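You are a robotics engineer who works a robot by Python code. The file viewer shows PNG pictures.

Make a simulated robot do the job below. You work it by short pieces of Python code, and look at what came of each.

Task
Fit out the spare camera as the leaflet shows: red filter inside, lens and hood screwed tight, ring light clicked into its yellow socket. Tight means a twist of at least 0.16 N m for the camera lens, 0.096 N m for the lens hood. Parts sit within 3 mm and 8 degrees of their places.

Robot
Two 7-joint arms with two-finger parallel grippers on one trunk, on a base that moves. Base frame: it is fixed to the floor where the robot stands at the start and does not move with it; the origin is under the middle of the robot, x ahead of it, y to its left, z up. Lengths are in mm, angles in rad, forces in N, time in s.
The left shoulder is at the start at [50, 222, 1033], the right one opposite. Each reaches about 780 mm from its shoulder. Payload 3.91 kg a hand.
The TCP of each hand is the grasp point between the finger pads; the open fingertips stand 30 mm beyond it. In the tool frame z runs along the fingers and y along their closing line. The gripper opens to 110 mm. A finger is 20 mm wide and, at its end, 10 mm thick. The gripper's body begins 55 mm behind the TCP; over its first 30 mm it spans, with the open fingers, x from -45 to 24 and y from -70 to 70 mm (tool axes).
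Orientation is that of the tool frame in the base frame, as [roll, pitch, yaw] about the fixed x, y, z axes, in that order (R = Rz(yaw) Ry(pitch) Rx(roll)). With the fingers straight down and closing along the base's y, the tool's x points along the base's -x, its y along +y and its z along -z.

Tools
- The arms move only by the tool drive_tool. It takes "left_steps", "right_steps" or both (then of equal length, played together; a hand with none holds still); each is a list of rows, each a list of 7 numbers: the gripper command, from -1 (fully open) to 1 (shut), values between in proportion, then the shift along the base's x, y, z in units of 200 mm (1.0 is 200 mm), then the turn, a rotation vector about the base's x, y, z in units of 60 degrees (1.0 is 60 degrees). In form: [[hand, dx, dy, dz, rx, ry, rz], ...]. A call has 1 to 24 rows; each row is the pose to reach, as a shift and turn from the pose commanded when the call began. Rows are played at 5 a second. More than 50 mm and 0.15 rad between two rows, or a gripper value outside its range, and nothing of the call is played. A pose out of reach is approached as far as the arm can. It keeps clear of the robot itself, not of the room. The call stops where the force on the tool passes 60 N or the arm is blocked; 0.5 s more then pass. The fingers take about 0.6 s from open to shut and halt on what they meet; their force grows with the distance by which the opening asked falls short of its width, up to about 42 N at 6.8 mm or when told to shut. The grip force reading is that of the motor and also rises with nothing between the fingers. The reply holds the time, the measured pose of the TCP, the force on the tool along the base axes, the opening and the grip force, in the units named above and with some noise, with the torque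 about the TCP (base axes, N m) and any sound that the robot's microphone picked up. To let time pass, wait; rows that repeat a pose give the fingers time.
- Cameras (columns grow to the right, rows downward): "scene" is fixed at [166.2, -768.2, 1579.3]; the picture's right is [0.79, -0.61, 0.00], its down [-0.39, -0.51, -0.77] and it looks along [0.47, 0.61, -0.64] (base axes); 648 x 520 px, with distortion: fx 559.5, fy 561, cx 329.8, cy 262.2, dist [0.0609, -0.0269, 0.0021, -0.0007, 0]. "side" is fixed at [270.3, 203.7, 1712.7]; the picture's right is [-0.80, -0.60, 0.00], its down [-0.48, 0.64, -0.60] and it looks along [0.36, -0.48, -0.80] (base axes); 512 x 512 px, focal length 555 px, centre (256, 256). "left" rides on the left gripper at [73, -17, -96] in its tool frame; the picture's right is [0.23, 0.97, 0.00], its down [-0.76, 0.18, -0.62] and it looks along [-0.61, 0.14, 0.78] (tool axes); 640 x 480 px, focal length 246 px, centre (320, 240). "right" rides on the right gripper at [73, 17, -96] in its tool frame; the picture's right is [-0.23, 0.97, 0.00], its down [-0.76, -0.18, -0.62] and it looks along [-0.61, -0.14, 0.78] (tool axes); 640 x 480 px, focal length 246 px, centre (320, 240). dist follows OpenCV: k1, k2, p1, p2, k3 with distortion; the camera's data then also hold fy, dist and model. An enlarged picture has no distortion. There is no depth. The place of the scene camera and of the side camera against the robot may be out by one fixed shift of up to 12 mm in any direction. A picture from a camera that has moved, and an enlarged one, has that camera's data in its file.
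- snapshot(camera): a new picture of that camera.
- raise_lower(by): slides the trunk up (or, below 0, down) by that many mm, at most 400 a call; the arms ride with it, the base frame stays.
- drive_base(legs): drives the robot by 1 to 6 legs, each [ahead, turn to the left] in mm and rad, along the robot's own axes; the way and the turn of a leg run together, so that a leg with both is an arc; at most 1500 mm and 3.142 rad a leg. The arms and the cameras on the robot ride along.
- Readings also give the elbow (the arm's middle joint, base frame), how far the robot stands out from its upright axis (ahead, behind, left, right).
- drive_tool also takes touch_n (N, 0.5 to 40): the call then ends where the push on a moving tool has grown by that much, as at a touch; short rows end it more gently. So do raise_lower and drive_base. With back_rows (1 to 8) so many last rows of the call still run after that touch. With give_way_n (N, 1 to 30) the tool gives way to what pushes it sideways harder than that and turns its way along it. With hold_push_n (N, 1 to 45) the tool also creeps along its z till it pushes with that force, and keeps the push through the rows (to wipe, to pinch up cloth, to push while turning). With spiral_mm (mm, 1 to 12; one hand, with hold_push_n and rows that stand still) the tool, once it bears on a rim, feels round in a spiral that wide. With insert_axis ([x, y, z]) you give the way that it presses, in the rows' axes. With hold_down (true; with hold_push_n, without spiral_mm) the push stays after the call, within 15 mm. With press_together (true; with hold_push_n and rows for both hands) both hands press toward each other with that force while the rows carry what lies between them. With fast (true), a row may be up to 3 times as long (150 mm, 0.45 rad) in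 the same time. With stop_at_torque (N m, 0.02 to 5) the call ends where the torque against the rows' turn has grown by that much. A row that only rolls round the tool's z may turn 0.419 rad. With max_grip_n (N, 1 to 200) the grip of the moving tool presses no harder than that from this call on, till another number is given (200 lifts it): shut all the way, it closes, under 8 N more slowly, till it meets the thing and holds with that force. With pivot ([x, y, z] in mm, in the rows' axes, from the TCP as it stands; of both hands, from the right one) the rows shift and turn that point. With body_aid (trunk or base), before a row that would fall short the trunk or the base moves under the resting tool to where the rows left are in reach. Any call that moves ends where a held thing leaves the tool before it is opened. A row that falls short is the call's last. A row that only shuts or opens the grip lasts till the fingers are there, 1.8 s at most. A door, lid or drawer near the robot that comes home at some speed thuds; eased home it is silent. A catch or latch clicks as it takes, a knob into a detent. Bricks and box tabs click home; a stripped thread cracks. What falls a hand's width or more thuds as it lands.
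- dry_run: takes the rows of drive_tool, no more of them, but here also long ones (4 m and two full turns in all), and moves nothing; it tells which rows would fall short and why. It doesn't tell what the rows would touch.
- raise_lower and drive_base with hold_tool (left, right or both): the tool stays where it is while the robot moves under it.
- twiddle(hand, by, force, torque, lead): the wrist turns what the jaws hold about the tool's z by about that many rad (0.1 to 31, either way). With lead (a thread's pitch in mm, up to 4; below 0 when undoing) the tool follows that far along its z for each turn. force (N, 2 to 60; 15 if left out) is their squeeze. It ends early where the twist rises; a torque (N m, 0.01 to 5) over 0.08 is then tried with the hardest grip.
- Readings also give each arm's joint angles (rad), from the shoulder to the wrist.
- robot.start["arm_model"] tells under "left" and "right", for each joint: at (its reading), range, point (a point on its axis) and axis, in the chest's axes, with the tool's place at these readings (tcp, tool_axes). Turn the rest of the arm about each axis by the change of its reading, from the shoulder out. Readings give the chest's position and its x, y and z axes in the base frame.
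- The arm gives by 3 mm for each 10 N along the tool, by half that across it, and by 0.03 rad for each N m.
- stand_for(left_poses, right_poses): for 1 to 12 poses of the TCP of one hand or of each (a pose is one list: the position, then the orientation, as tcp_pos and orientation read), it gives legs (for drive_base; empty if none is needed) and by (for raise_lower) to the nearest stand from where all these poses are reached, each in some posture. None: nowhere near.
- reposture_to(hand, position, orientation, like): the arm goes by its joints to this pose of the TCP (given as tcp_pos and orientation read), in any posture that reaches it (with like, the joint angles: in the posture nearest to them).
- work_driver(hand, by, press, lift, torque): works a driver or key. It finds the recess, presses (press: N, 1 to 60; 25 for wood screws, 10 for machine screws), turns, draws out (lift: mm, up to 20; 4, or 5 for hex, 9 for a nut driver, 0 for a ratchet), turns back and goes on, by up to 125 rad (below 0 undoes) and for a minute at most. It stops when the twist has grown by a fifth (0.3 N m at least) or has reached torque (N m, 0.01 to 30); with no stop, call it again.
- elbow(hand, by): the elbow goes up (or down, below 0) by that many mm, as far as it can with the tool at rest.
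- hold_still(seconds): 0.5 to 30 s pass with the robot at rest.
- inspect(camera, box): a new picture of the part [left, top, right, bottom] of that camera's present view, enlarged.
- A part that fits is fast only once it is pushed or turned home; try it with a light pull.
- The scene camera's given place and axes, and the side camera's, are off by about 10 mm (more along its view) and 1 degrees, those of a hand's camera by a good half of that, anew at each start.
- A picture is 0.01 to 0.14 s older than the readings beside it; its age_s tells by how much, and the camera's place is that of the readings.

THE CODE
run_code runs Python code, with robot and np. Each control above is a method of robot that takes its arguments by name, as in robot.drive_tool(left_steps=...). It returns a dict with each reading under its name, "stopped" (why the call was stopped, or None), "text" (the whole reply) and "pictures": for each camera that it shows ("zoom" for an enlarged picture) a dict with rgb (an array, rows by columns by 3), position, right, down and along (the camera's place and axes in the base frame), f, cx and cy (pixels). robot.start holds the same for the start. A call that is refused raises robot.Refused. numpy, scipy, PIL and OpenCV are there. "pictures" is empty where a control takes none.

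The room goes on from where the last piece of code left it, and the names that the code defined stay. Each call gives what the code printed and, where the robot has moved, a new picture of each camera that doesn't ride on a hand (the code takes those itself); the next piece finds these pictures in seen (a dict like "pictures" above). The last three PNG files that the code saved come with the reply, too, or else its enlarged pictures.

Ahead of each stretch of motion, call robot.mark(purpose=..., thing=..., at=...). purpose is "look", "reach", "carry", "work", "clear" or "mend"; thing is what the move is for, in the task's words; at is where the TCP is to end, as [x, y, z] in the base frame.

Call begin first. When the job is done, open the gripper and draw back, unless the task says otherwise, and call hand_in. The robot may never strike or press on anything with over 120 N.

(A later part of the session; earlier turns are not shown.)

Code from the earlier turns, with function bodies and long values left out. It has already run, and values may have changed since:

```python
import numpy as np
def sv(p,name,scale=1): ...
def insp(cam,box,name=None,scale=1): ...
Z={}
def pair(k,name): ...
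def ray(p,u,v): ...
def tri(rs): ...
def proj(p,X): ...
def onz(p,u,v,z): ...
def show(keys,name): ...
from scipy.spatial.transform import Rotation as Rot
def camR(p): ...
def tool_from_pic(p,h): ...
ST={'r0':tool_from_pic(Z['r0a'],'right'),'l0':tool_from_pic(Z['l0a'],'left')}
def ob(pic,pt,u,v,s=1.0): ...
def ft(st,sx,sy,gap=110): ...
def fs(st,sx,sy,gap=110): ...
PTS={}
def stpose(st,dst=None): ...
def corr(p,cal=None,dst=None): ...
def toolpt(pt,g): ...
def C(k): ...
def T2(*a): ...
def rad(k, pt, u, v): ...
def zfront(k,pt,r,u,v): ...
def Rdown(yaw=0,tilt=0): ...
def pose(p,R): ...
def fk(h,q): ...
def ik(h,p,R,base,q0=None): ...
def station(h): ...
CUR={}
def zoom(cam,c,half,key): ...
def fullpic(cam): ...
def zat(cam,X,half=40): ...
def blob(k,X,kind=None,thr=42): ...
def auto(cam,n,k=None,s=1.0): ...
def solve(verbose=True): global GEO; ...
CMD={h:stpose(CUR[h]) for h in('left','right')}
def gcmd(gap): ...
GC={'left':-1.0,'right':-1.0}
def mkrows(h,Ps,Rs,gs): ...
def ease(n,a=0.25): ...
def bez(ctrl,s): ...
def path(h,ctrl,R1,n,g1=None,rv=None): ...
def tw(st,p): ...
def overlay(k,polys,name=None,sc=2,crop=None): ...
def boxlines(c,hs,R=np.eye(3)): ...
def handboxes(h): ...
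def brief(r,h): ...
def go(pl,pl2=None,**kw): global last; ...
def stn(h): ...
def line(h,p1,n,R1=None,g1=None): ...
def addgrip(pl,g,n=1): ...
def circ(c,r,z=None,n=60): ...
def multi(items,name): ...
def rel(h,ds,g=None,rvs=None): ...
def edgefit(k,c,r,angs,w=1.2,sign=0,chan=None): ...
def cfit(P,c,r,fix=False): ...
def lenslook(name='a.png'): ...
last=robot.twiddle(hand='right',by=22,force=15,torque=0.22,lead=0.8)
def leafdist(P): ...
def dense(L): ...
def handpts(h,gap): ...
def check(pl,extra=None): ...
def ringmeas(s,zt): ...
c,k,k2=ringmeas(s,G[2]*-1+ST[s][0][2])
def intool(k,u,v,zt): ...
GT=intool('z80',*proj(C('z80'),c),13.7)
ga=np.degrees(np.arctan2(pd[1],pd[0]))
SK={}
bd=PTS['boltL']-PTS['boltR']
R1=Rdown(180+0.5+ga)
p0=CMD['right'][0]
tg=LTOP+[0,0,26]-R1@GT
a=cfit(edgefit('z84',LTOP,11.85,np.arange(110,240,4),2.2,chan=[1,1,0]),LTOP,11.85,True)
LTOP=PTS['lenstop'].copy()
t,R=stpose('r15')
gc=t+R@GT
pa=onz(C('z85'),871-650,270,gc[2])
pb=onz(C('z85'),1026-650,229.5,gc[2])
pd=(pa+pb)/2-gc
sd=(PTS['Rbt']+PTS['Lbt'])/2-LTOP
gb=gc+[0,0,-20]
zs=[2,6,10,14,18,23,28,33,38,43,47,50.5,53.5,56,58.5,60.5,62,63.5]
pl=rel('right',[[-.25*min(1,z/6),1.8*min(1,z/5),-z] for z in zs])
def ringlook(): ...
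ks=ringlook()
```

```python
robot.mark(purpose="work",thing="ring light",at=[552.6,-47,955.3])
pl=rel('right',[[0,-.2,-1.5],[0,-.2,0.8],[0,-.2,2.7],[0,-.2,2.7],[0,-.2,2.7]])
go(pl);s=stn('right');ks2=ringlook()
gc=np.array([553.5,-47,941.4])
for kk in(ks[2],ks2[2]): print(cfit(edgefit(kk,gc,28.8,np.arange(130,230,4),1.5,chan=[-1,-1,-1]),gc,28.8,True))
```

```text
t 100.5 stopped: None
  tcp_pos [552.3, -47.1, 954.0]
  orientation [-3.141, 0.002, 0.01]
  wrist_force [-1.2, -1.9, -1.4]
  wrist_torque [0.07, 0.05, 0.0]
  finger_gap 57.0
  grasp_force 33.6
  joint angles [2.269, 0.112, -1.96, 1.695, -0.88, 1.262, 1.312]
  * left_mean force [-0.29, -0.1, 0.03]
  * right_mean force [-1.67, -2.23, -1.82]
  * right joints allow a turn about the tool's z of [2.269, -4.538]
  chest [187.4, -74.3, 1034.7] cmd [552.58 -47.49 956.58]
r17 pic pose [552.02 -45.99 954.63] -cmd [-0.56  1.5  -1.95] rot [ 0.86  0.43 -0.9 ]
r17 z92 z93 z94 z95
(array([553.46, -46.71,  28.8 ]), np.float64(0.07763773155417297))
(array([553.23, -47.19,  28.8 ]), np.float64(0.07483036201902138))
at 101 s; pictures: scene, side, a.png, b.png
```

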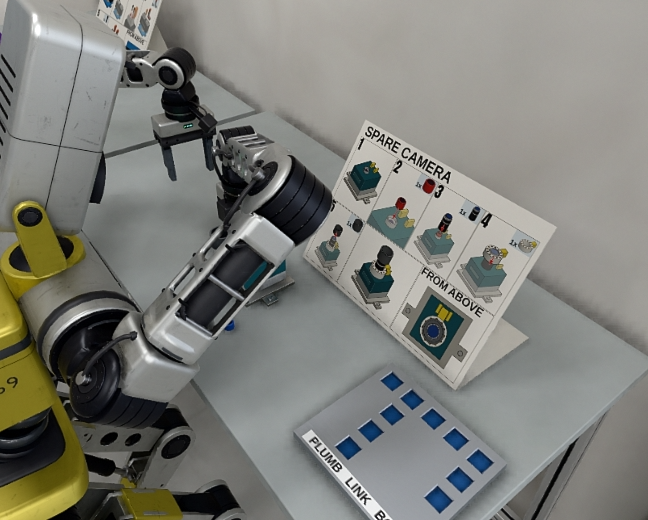

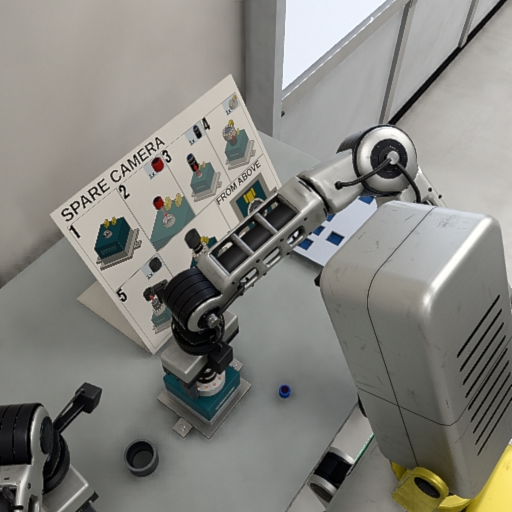

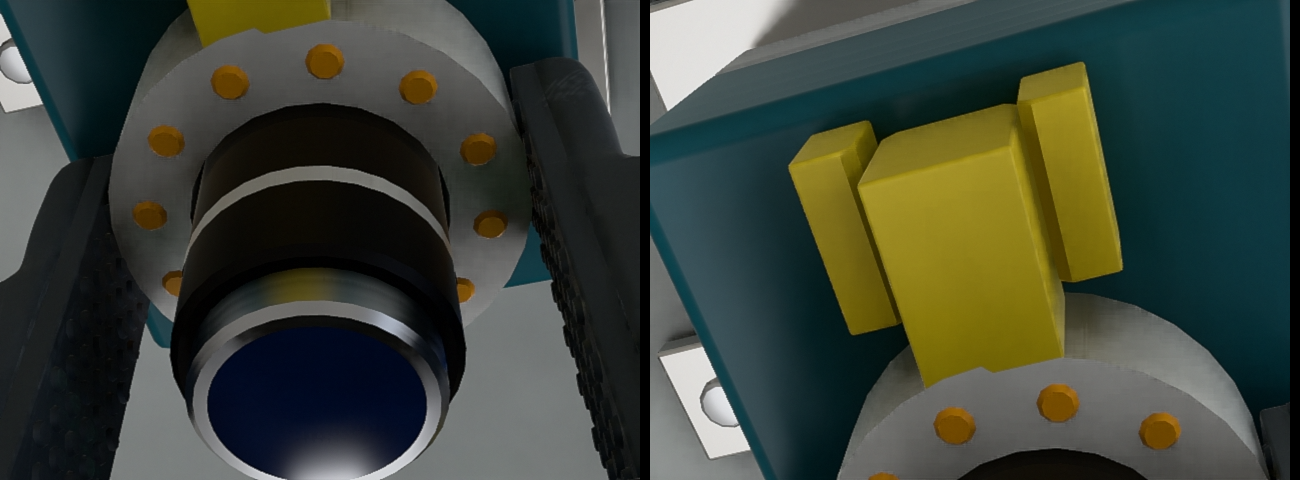

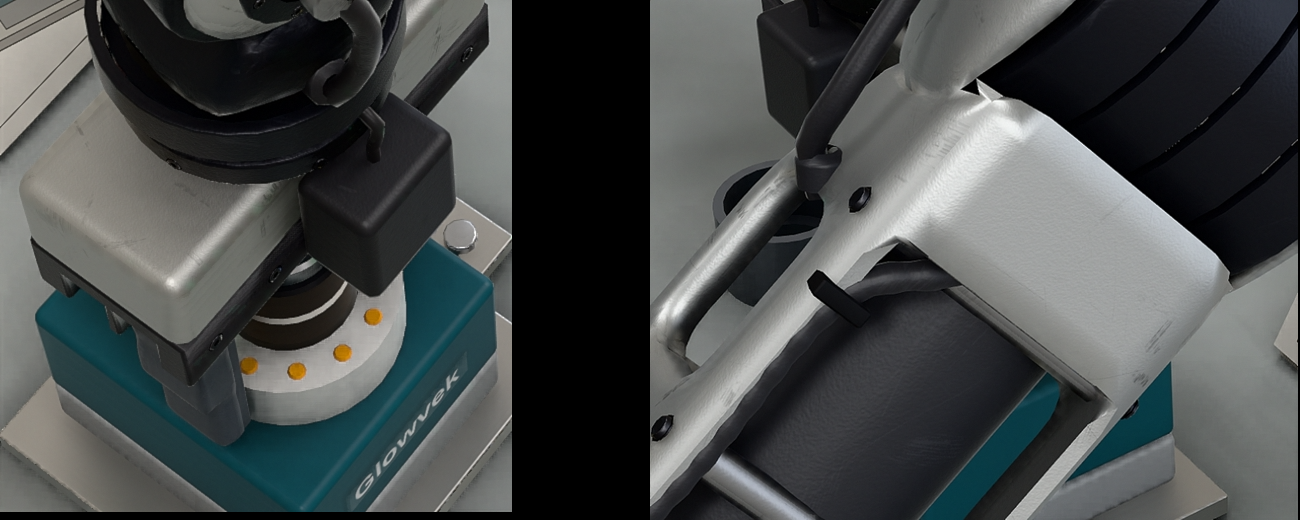

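```python
pl=rel('right',[[-.15,-.2,.9]]*3)
go(pl);s=stn('right');ks3=ringlook()
print(cfit(edgefit(ks3[2],gc,28.8,np.arange(130,230,4),1.5,chan=[-1,-1,-1]),gc,28.8,True))
```

```text
t 101.2 stopped: None
  tcp_pos [552.3, -47.1, 954.0]
  orientation [-3.141, 0.002, 0.01]
  wrist_force [-1.9, -1.7, -4.0]
  wrist_torque [0.11, 0.0, 0.01]
  finger_gap 57.0
  grasp_force 33.6
  joint angles [2.269, 0.112, -1.96, 1.695, -0.88, 1.262, 1.312]
  * left_mean force [-0.12, 0.48, -0.07]
  * right_mean force [-1.26, -1.93, -3.96]
  * right joints allow a turn about the tool's z of [2.269, -4.538]
  chest [187.5, -74.2, 1034.7] cmd [552.43 -47.69 957.48]
r18 pic pose [552.01 -46.   954.64] -cmd [-0.42  1.69 -2.84] rot [ 0.79  0.58 -0.87]
r18 z96 z97 z98 z99
(array([553.23, -47.19,  28.8 ]), np.float64(0.07789098479412004))
at 101 s; pictures: scene, side, a.png, b.png
```

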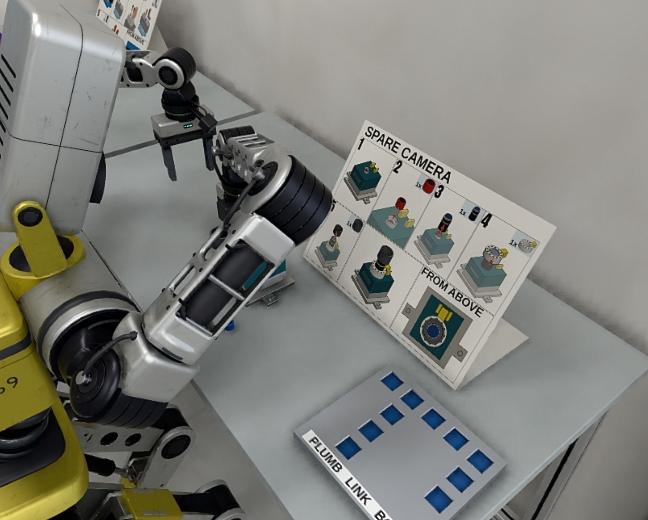

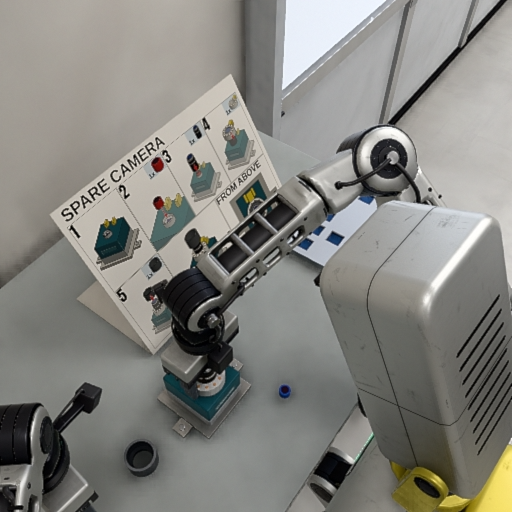

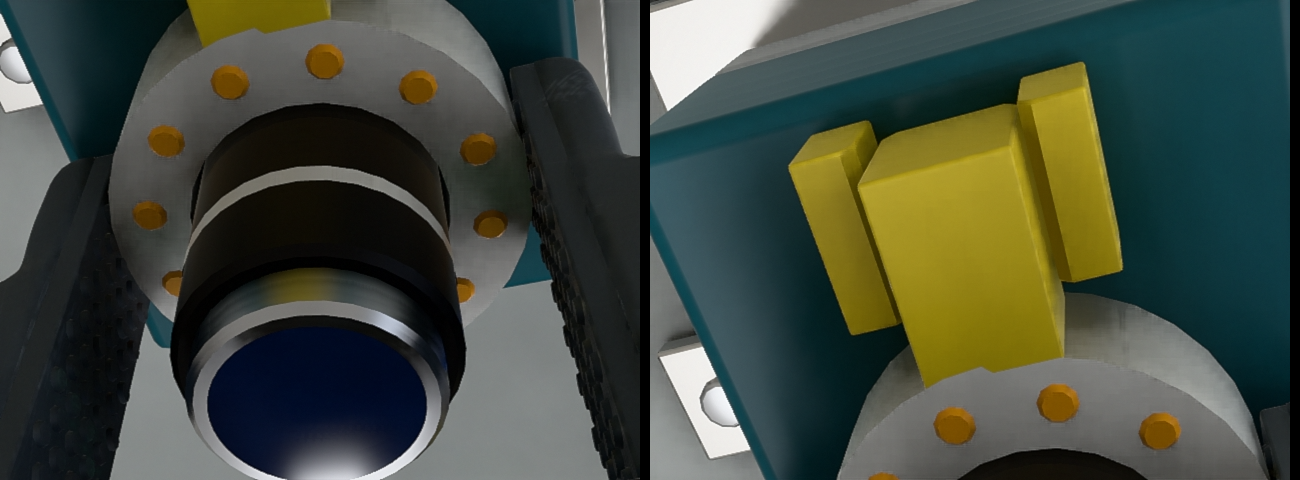

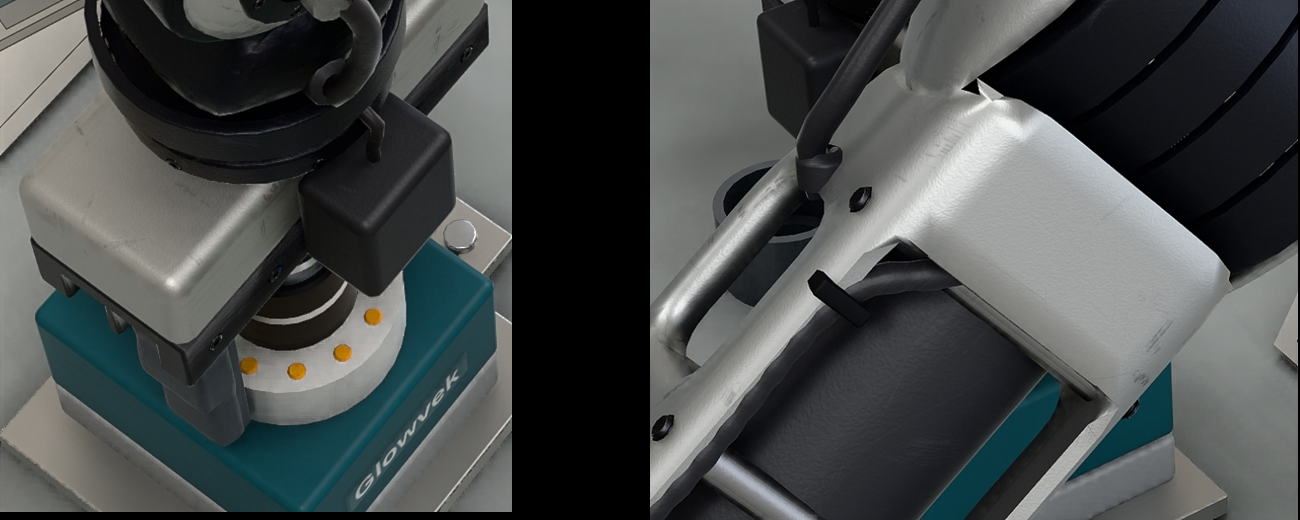

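```python
CMD['right']=(np.array([552.6,-46.6,956.3]),Rdown(180.55));p0=CMD['right'][0];GC['right']=gcmd(76)
pl=path('right',[p0+[0,0,75],p0+[0,0,95],p0+[0,-40,90],[565,-290,1035]],Rdown(180.5),11,gcmd(110))
pl['rows']=[[gcmd(76),0,0,-1.2/200,0,0,0]]+pl['rows']
if check(pl):
    robot.mark(purpose="clear",thing="ring light",at=[565,-290,1035])
    go(pl);s=stn('right')
    k2=zat('side',[563,-47,945]);k3=zat('scene',[563,-47,945]);show([k2,k3],'a.png');print(k2,k3)
    for kk,an in((k2,np.arange(60,220,4)),(k3,np.arange(170,320,4))): print(cfit(edgefit(kk,gc,28.8,an,1.5,chan=[-1,-1,-1]),gc,28.8))
    s=stn('left');H=PTS['hood'].copy();k=zat('left',H,50);k4=zat('side',H);k5=zat('scene',H);print(s,k,k4,k5)
    for kk in(k,k4,k5,'z13','l0a','z19'): print(kk,cfit(edgefit(kk,H,20.5,np.arange(0,360,5),1.8,chan=[1,1,1]),H,20.5))
    show([s,k4],'b.png')
```

```text
max step 36.83725747638737 0.00010322891566270176
[553. -47. 955.] 76 leaflet 119
[553. -47. 965.] 83 leaflet 124
[553. -47. 987.] 90 leaflet 135
[ 553.  -52. 1020.] 96 leaflet 151
[ 554.  -80. 1040.] 103 leaflet 161
[ 555. -116. 1043.] 110 leaflet 161
[ 557. -153. 1042.] 110 leaflet 160
[ 559. -190. 1041.] 110 leaflet 157
[ 561. -227. 1039.] 110 leaflet 155
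[ 563. -260. 1037.] 110 leaflet 153
[ 564. -281. 1035.] 110 leaflet 151
[ 565. -290. 1035.] 110 leaflet 150
every row is in reach
t 104.0 stopped: None
  tcp_pos [564.4, -290.4, 1033.4]
  orientation [-3.141, -0.008, 0.01]
  wrist_force [0.6, -0.7, -0.2]
  wrist_torque [0.03, 0.0, -0.01]
  finger_gap 109.6
  grasp_force 0.1
  joint angles [2.45, 0.846, -2.023, 1.883, -0.979, 1.639, 0.908]
  * right joints allow a turn about the tool's z of [2.269, -4.014]
  chest [187.5, -74.0, 1035.6] cmd [ 565. -290. 1035.]
r19 pic pose [ 563.55 -290.05 1034.17] -cmd [-1.45 -0.05 -0.83] rot [ 1.69 -6.32  0.99]
z100 z101
(array([553.42, -46.95,  28.9 ]), np.float64(0.05012002916726033))
(array([553.35, -47.18,  29.02]), np.float64(0.08876965391237235))
l8 pic pose [ 567.23  195.65 1000.58] -cmd [0.23 0.65 0.58] rot [ 2.86 -3.    2.43]
l8 z102 z103 z104
z102 (array([568.41,  94.09,  20.4 ]), np.float64(0.07572401480252111))
z103 (array([567.67,  92.44,  20.27]), np.float64(0.032864261107350856))
z104 (array([567.69,  93.43,  20.29]), np.float64(0.06432833797821935))
z13 (array([567.71,  92.59,  20.28]), np.float64(0.04156616078125097))
l0a (array([567.98,  92.44,  20.24]), np.float64(0.05252084700977022))
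z19 (array([566.34,  93.37,  20.4 ]), np.float64(0.06314251674333171))
at 104 s; pictures: scene, side, a.png, b.png
```

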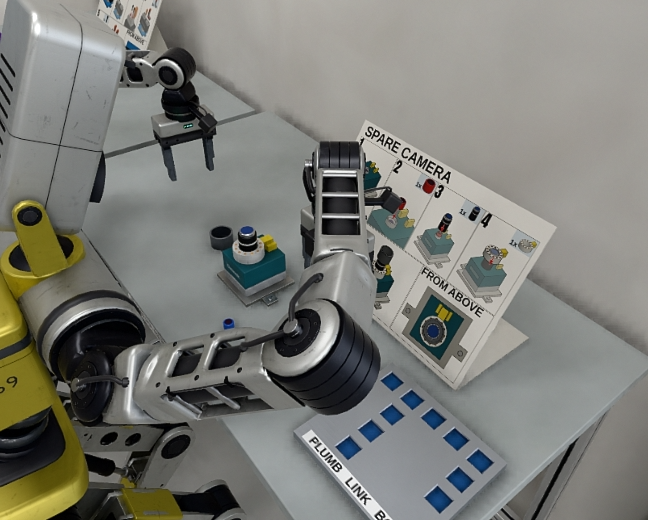

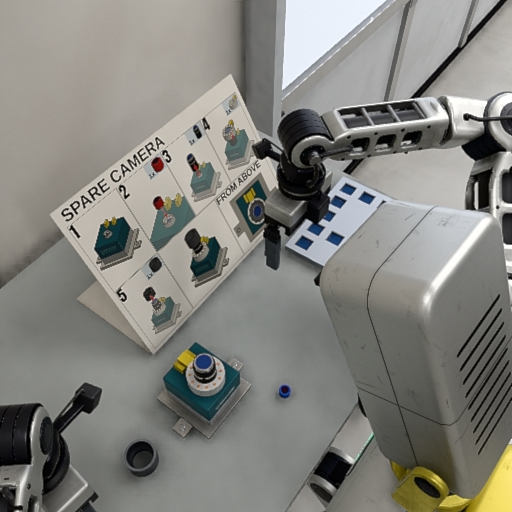

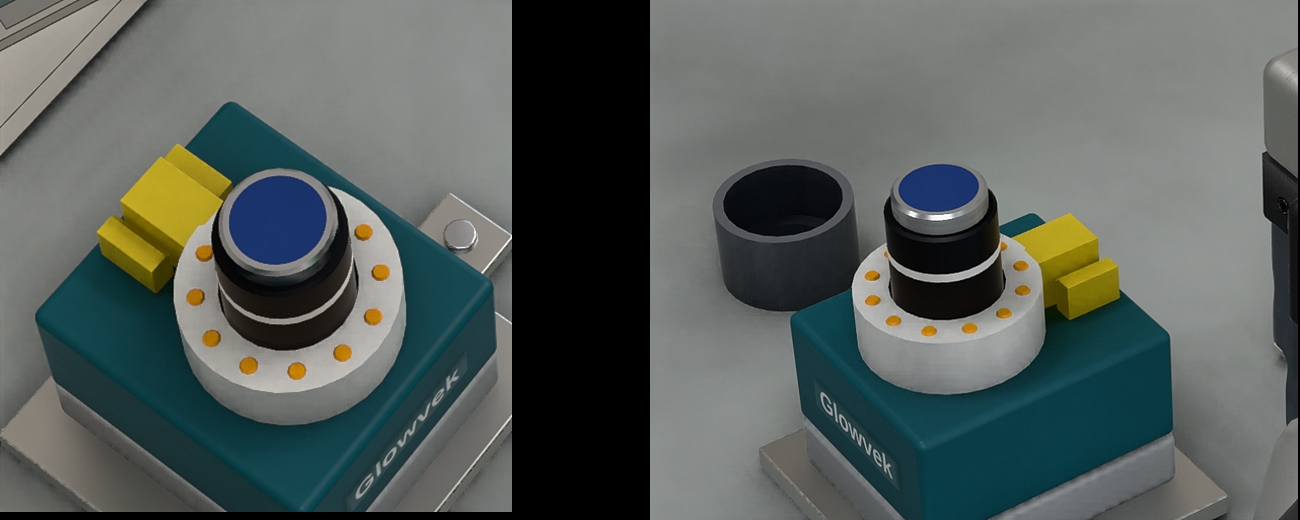

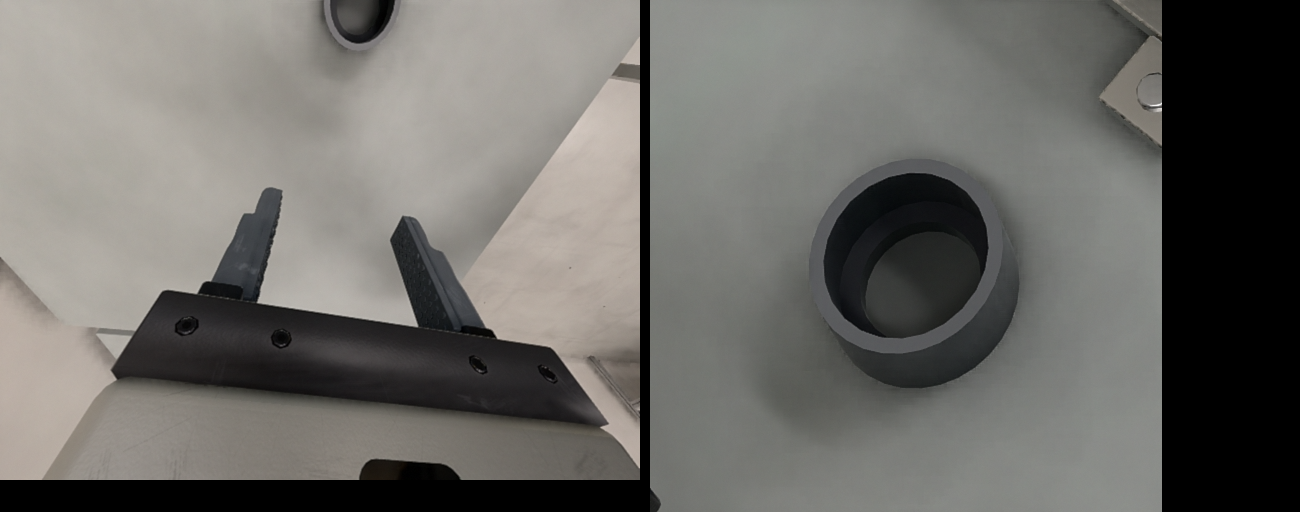

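```python
H=np.array([567.6,92.6,880.8])
CMD['left']=(np.array([566.8,195.0,1000.0]),ST['l8'][1]);tg=np.array([H[0],H[1],887.])
pl=path('left',[[H[0],120,985],[H[0],H[1],965],[H[0],H[1],935],tg],Rdown(85),9,gcmd(68))
if check(pl):
    robot.mark(purpose="reach",thing="lens hood",at=[float(x) for x in tg])
    go(pl);s=stn('left');t,R=stpose(s)
    k=zat('left',H,65);k2=zat('side',H);k3=zat('scene',H);k4=zat('left',PTS['boltL']);print(s,k,k2,k3,k4)
    a=cfit(edgefit(k,H,20.3,np.r_[np.arange(50,130,4),np.arange(225,305,4)],2.2,chan=[1,1,1]),H,20.3);print(a,R.T@(np.r_[a[0][:2],H[2]]-t))
    show([k,k4],'a.png');show([k2,k3],'b.png')
```

```text
max step 25.281247505246355 0.0006944142554978108
[567. 188. 999.] 70 leaflet 231
[567. 171. 995.] 69 leaflet 221
[567. 147. 987.] 69 leaflet 199
[567. 124. 976.] 68 leaflet 177
[568. 106. 959.] 68 leaflet 157
[568.  96. 936.] 68 leaflet 142
[568.  93. 912.] 68 leaflet 134
[568.  93. 894.] 68 leaflet 130
[568.  93. 887.] 68 leaflet 130
every row is in reach
t 106.2 stopped: None
  tcp_pos [566.8, 92.4, 885.7]
  orientation [-3.141, 0.004, -1.654]
  wrist_force [-0.4, -0.5, 0.4]
  wrist_torque [-0.01, 0.0, 0.0]
  finger_gap 69.8
  grasp_force 0.0
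  joint angles [2.138, 0.768, -2.091, 2.07, 1.88, -1.302, 2.649]
  * left joints allow a turn about the tool's z of [5.585, -0.349]
  chest [188.0, -74.4, 1033.6] cmd [567.6  92.6 887. ]
l9 pic pose [567.65  92.83 886.5 ] -cmd [ 0.05  0.23 -0.5 ] rot [2.64 0.16 2.17]
l9 z105 z106 z107 z108
(array([568.68,  93.24,  20.27]), np.float64(0.045500317142247226)) [-0.48 -1.    5.7 ]
at 106 s; pictures: scene, side, a.png, b.png
```

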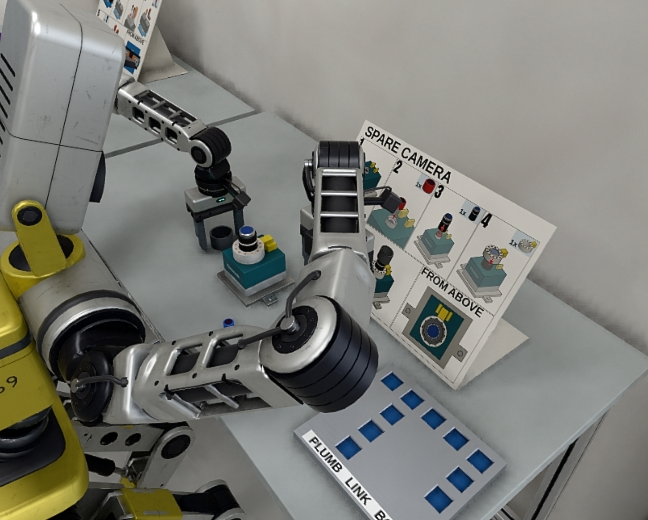

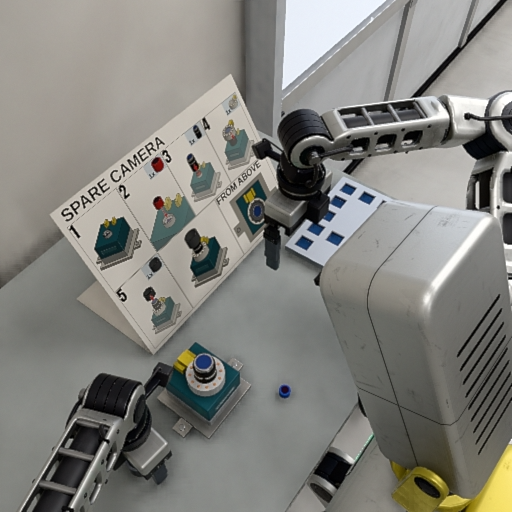

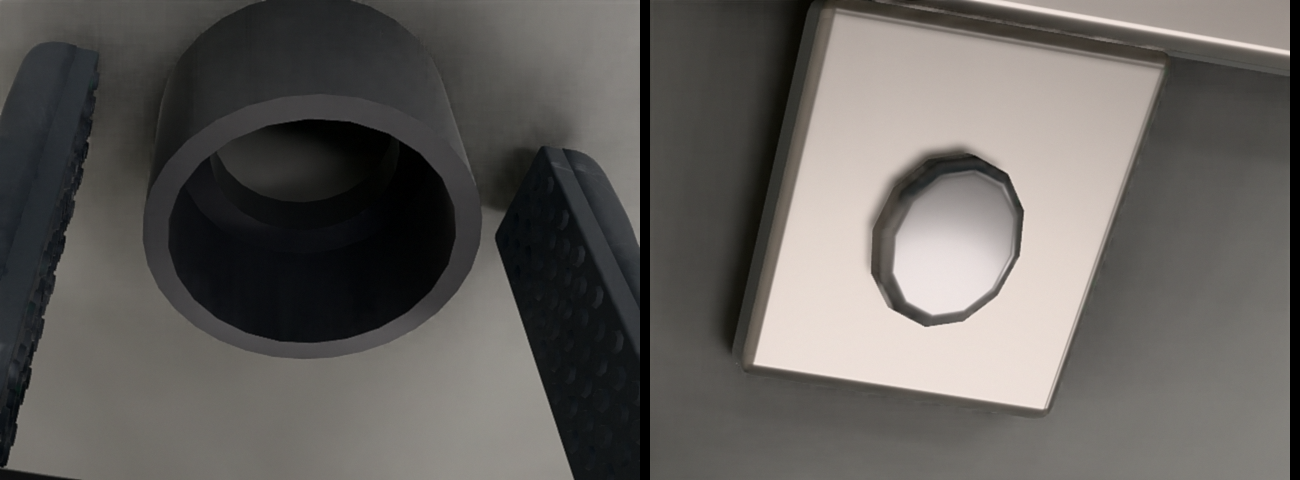

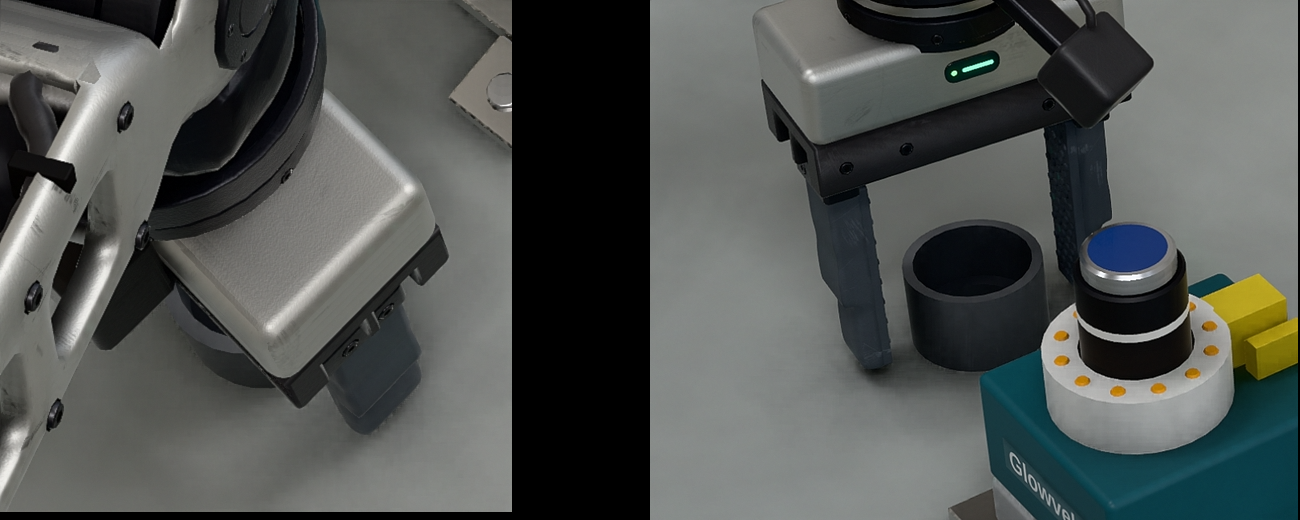

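```python
CMD['left']=(np.array([566.8,92.3,886.4]),Rdown(85.1))
pl=rel('left',[[.5,.2,0],[.5,.2,0]],g=[gcmd(58),1])
go(pl,max_grip_n=18)
if 45<last['left_finger_gap']<49.5:
    s=stn('left');t,R=stpose(s);c0=t+R@[0,0,5.7];k=zat('left',c0,65);a=cfit(edgefit(k,c0,20.3,np.r_[np.arange(50,130,4),np.arange(225,305,4)],2.2,chan=[1,1,1]),c0,20.3);HT=R.T@(np.r_[a[0][:2],c0[2]]-t);print(a,HT)
    p0=CMD['left'][0];R1=Rdown(82);tg=LTOP+[0,0,35.5]-R1@HT
    pl=path('left',[p0+[0,0,110],p0+[0,-10,175],[tg[0],tg[1],1065],tg],R1,13)
    if check(pl):
        robot.mark(purpose="carry",thing="lens hood",at=[float(tg[0]),float(tg[1]),1008])
        go(pl);s=stn('left');t,R=stpose(s);hc=t+R@HT
        k=zat('left',hc+[0,0,-22],70);k2=zat('side',hc+[0,0,-20]);k3=zat('scene',hc+[0,0,-15]);print(s,k,k2,k3)
        show([s,k],'a.png');show([k2,k3],'b.png')
```

```text
t 107.8 stopped: None
  tcp_pos [567.0, 93.0, 887.4]
  orientation [-3.141, 0.004, -1.654]
  wrist_force [0.5, -0.3, 0.2]
  wrist_torque [0.02, 0.02, -0.01]
  finger_gap 47.3
  grasp_force 16.8
  joint angles [2.136, 0.766, -2.089, 2.065, 1.881, -1.304, 2.644]
  * left joints allow a turn about the tool's z of [5.585, -0.349]
  chest [188.0, -74.4, 1033.6] cmd [567.3  92.5 886.4]
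l10 pic pose [568.03  93.07 886.89] -cmd [0.73 0.57 0.49] rot [1.05 0.82 1.17]
(array([568.25,  92.81,  20.16]), np.float64(0.037954549769716905)) [ 0.25 -0.24  5.7 ]
max step 26.890934371585505 0.005415547729379265
[567.  92. 892.] 0 leaflet 133
[567.  92. 906.] 0 leaflet 135
[567.  92. 927.] 0 leaflet 139
[567.  89. 953.] 0 leaflet 144
[567.  83. 980.] 0 leaflet 149
[ 566.   72. 1004.] 0 leaflet 151
[ 564.   55. 1025.] 0 leaflet 150
[ 562.   33. 1039.] 0 leaflet 148
[ 559.    7. 1046.] 0 leaflet 146
[ 556.  -20. 1044.] 0 leaflet 144
[ 554.  -39. 1036.] 0 leaflet 139
[ 553.  -46. 1025.] 0 leaflet 134
[ 553.  -47. 1019.] 0 leaflet 132
every row is in reach
t 110.7 stopped: None
  tcp_pos [552.8, -47.2, 1019.2]
  orientation [3.137, 0.002, -1.706]
  wrist_force [-0.3, -0.6, -0.1]
  wrist_torque [-0.04, -0.03, 0.01]
  finger_gap 47.3
  grasp_force 16.5
  joint angles [2.302, 0.332, -1.833, 1.74, 2.251, -1.485, 2.728]
  * left joints allow a turn about the tool's z of [5.934, -0.698]
  chest [188.1, -74.3, 1033.3] cmd [ 553.27  -46.7  1018.82]
l11 pic pose [ 553.24  -46.55 1019.18] -cmd [-0.03  0.15  0.36] rot [3.41 2.97 5.35]
l11 z110 z111 z112
at 111 s; pictures: scene, side, a.png, b.png
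```

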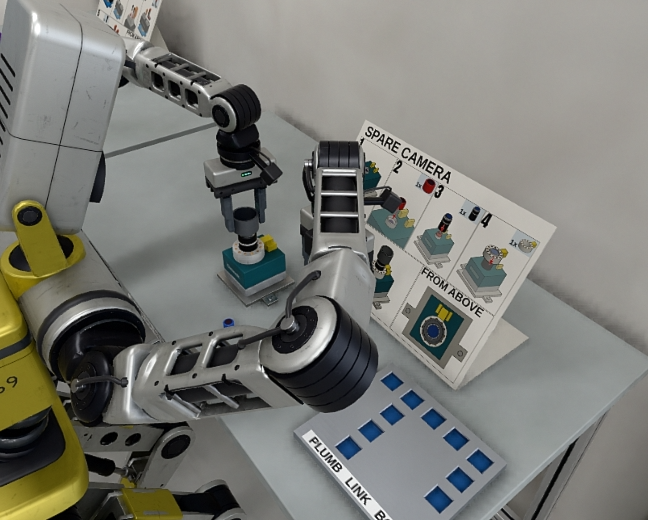

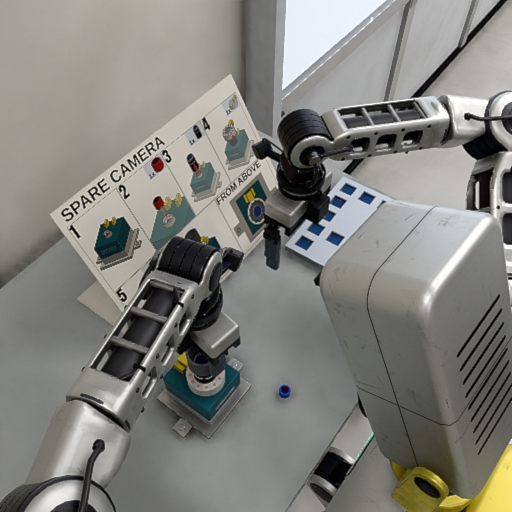

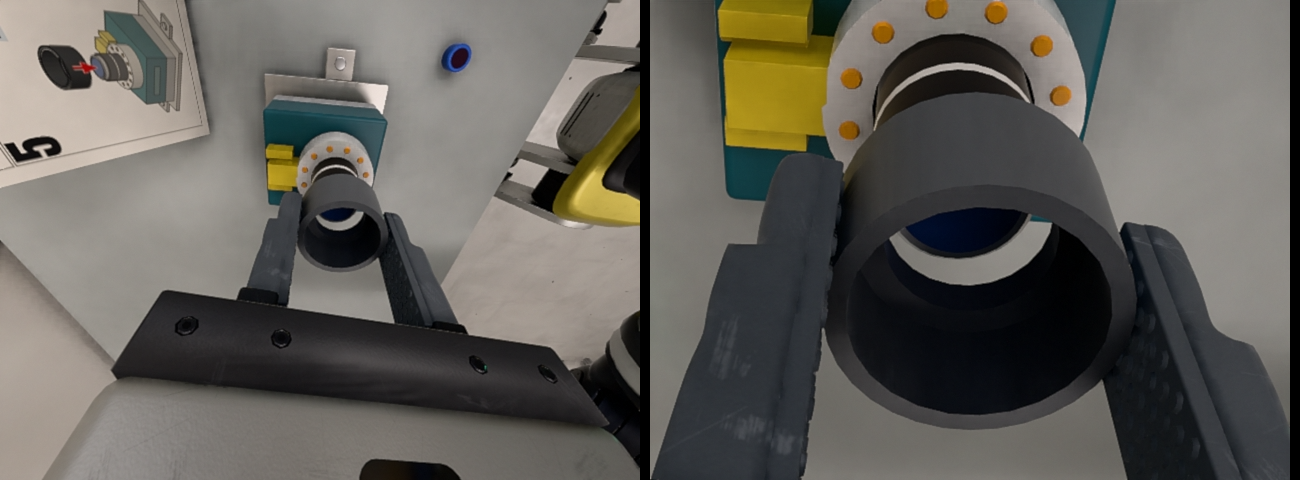

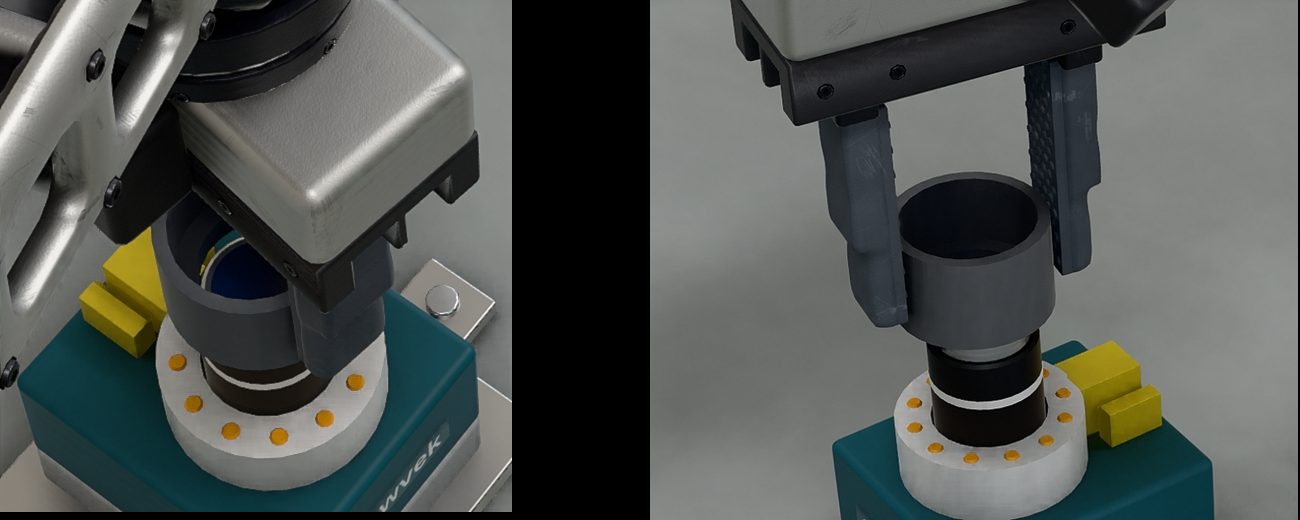

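```python
def hoodpos(ksi,ksc,c0,an=np.arange(35,150,4),an2=np.arange(0,360,5)):
    a=cfit(edgefit(ksi,c0,20.3,an,1.8,chan=[1,1,1]),c0,20.28,True);b=cfit(edgefit(ksc,c0,20.3,an2,2.2,chan=[1,1,1]),c0,20.28,True)
    print(a,b);return T2((ksi,*proj(C(ksi),np.r_[a[0][:2],c0[2]])),(ksc,*proj(C(ksc),np.r_[b[0][:2],c0[2]])))
hp=hoodpos('z111','z112',hc);print(hp,hc,LTOP)
h0=hoodpos('z103','z104',H,np.arange(0,360,5));print('on table',h0, 'table',PTS['lens'][2]-56.35)
print(1000*Rot.from_matrix(R@Rdown(82).T).as_rotvec(), 'bottom',hp[0]+R@[0,0,29.5])
```

```text
(array([552.08, -46.7 ,  20.28]), np.float64(0.04197593824948598)) (array([551.9 , -47.23,  20.28]), np.float64(0.09006642633262274))
(array([ 552.17,  -46.8 , 1013.15]), [0.0, 0.0]) [ 553.43  -46.81 1013.48] [553.48 -46.98 977.62]
(array([567.49,  92.49,  20.28]), np.float64(0.052495883950008704)) (array([567.38,  92.84,  20.28]), np.float64(0.05755677431343109))
on table (array([567.31,  92.53, 881.07]), [0.1, 0.1]) table 851.242245209975
[3.41 2.97 5.35] bottom [552.08 -46.7  983.65]
at 111 s; pictures: none, as the robot has not moved
```

```python
CMD['left']=(hp[0]-R@HT,R.copy())
zs=[2.5,5.5,8,9.8,11.3,12.6,13.8,15]
pl=rel('left',[[.95,-.25,-z] for z in zs],rvs=[[-.001,-.001,0]]*len(zs))
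go(pl,touch_n=4)
def hoodlook():
    s=stn('left');t,R=stpose(s);hc=t+R@HT
    k=zat('left',hc+[0,0,-22],70);k2=zat('side',hc+[0,0,-20]);k3=zat('scene',hc+[0,0,-15]);print(s,k,k2,k3)
    multi([(k,[],1.05,hc+[0,0,-22]),(k2,[],1.5,hc+[0,0,-20]),(k3,[],1.9,hc+[0,0,-20])],'a.png');return k,k2,k3,hc
hk=hoodlook();hp=hoodpos(hk[1],hk[2],hk[3]);print(hp)
```

```text
t 112.5 stopped: stopped in row 7 (left hand): the force on the tool changed by as much as was asked; the commanded pose now lies on the row's line, as far along as the tool got
  tcp_pos [553.0, -47.1, 1011.4]
  orientation [3.141, 0.001, -1.713]
  wrist_force [-0.2, -0.1, 0.0]
  wrist_torque [0.0, 0.04, 0.0]
  finger_gap 47.3
  grasp_force 16.0
  joint angles [2.3, 0.33, -1.855, 1.758, 2.243, -1.454, 2.721]
  * left joints allow a turn about the tool's z of [5.934, -0.698]
  * stopped in row 7 (left hand) the force on the tool changed by as much as was asked; the commanded pose now lies on the row's line, as far along as the tool got
  chest [189.3, -74.0, 1033.6] cmd [ 552.93  -46.8  1003.85]
l12 pic pose [ 554.09  -45.55 1009.33] -cmd [1.16 1.24 5.48] rot [-0.56 -3.04 -7.53]
l12 z113 z114 z115
(array([553.43, -46.93,  20.28]), np.float64(0.039241319391166485)) (array([553.32, -47.13,  20.28]), np.float64(0.09900850711224507))
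(array([ 553.44,  -46.96, 1003.51]), [0.0, 0.0])
at 113 s; pictures: scene, side, a.png
```

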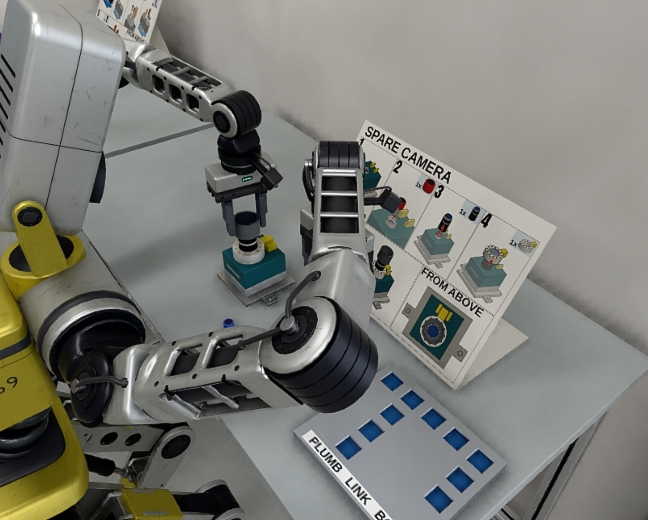

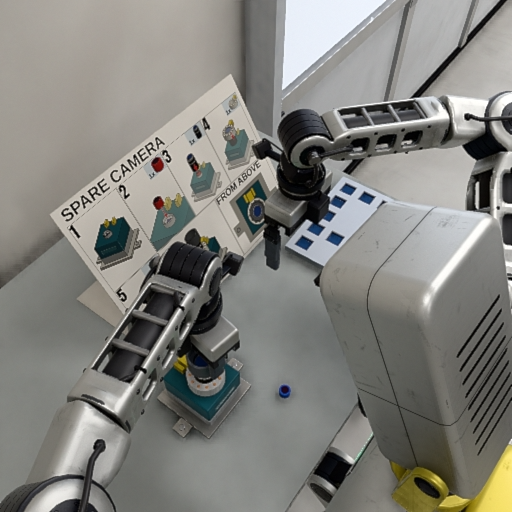

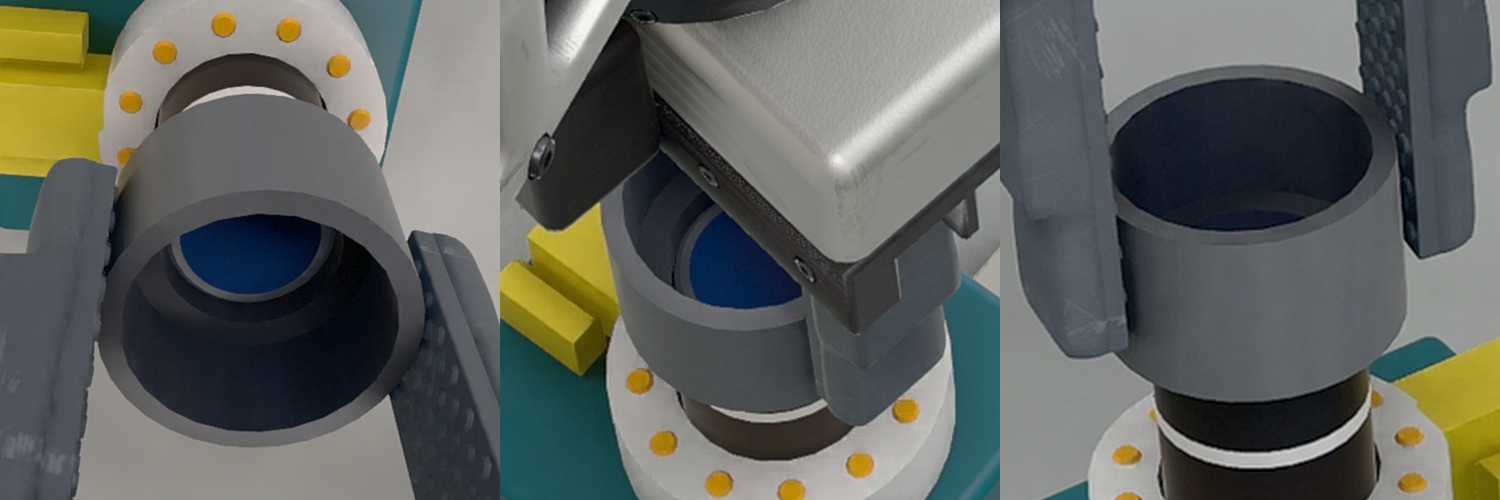

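```python
CMD['left']=(np.array([553.3,-46.7,1009.3]),Rdown(81.9))
ang=np.r_[0.15,0.45+0.4*np.arange(7),3.05];print(ang)
pl=rel('left',[[0,0,0]]*len(ang))
for r_,a_ in zip(pl['rows'],ang): r_[6]=float(-a_/np.radians(60))
d=robot.dry_run(left_steps=pl['rows'])['text'];print(d)
if d.startswith('every'):
    pl['end']=(pl['end'][0],Rot.from_rotvec([0,0,-ang[-1]]).as_matrix()@pl['end'][1])
    robot.mark(purpose="work",thing="lens hood",at=[553.4,-46.9,1006])
    go(pl,hold_push_n=4,stop_at_torque=0.09,max_grip_n=12)
    hk=hoodlook();hp=hoodpos(hk[1],hk[2],hk[3]);print(hp)
```

```text
[0.15 0.45 0.85 1.25 1.65 2.05 2.45 2.85 3.05]
every row is in reach
t 115.0 stopped: None
  tcp_pos [553.2, -46.7, 1011.0]
  orientation [-3.141, 0.003, 1.525]
  wrist_force [-4.6, -0.9, 4.4]
  wrist_torque [0.0, -0.01, 0.01]
  finger_gap 47.2
  grasp_force 13.4
  joint angles [1.861, 0.347, -1.347, 1.758, 1.911, -1.824, -0.122]
  * left joints allow a turn about the tool's z of [2.793, -3.84]
  chest [188.2, -73.9, 1034.3] cmd [ 553.3  -46.7 1009.3]
l13 pic pose [ 554.72  -46.99 1009.24] -cmd [ 1.42 -0.29 -0.06] rot [-1.93  0.34  4.12]
l13 z116 z117 z118
(array([553.46, -46.81,  20.28]), np.float64(0.03629009067884681)) (array([553.26, -47.48,  20.28]), np.float64(0.09212955814265555))
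(array([ 553.58,  -46.94, 1003.11]), [0.0, 0.0])
at 115 s; pictures: scene, side, a.png
```

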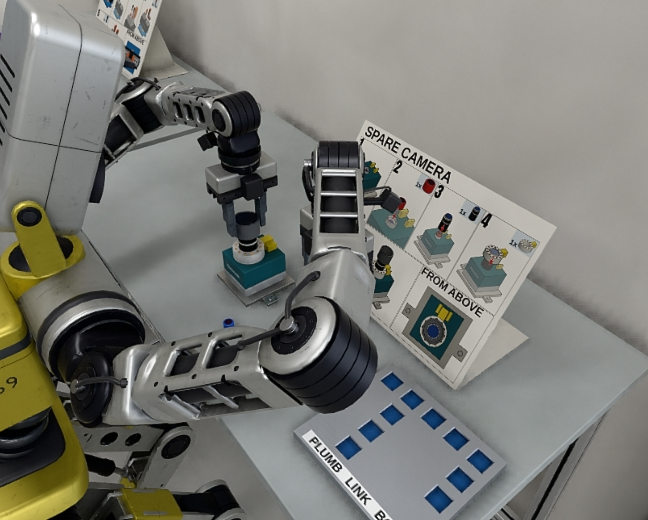

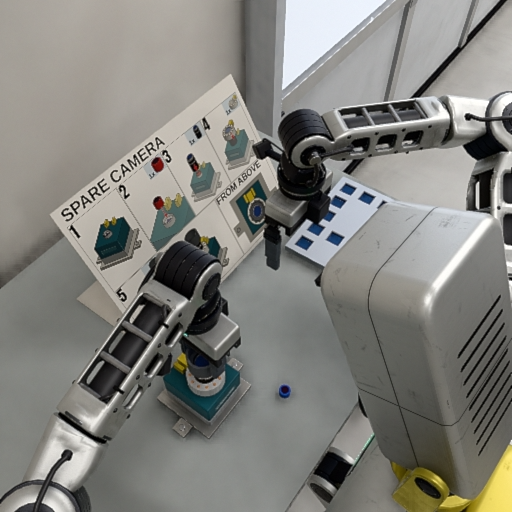

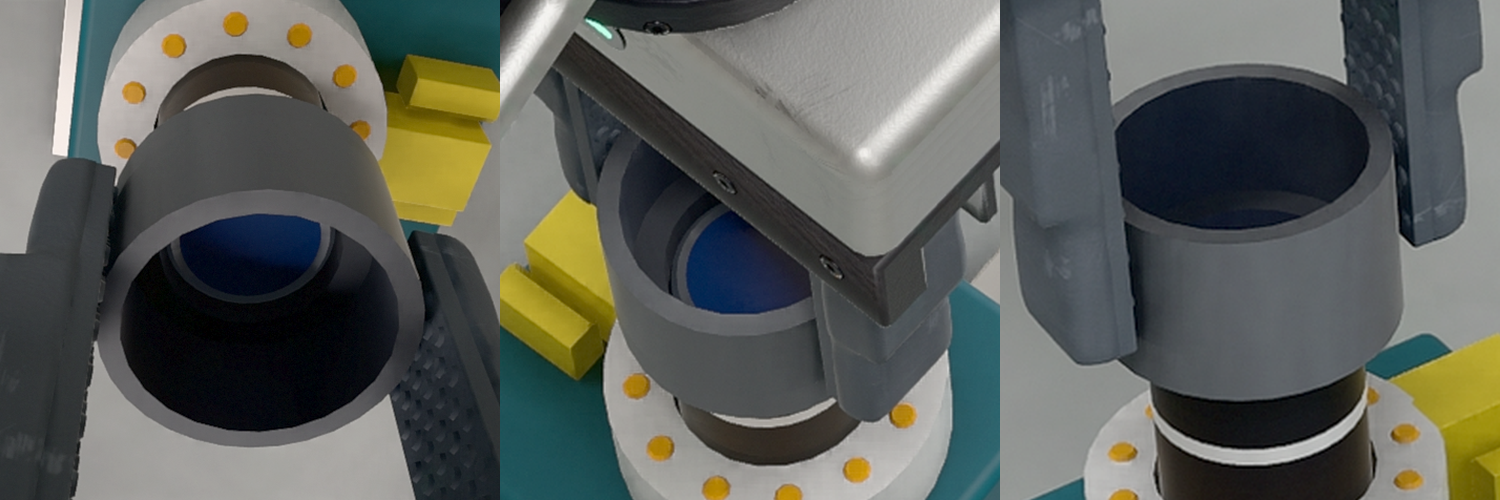

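```python
last=robot.twiddle(hand='left',by=29,force=13,torque=0.14,lead=0.75)
brief(last,'left');hk=hoodlook()
```

```text
t 160.3 stopped: the twist at the wrist rose to the torque asked for
  tcp_pos [552.8, -48.4, 1007.6]
  orientation [3.126, -0.007, 2.632]
  wrist_force [-0.2, 0.5, 0.3]
  wrist_torque [-0.02, 0.02, 0.01]
  finger_gap 71.5
  grasp_force 0.1
  joint angles [1.794, 0.319, -1.276, 1.758, 1.857, -1.897, 1.014]
  * left_mean force [0.03, 0.58, 0.03]
  * right_mean force [-0.27, 0.43, -0.01]
  * fingers rolled 15.516
  * strokes 8
  chest [188.6, -73.2, 1034.9] cmd [ 553.3  -46.7 1009.3]
l14 pic pose [ 553.92  -48.27 1007.94] -cmd [ 0.62 -1.57 -1.36] rot [  13.58   -9.42 1112.32]
l14 z119 z120 z121
at 160 s; pictures: scene, side, a.png
```

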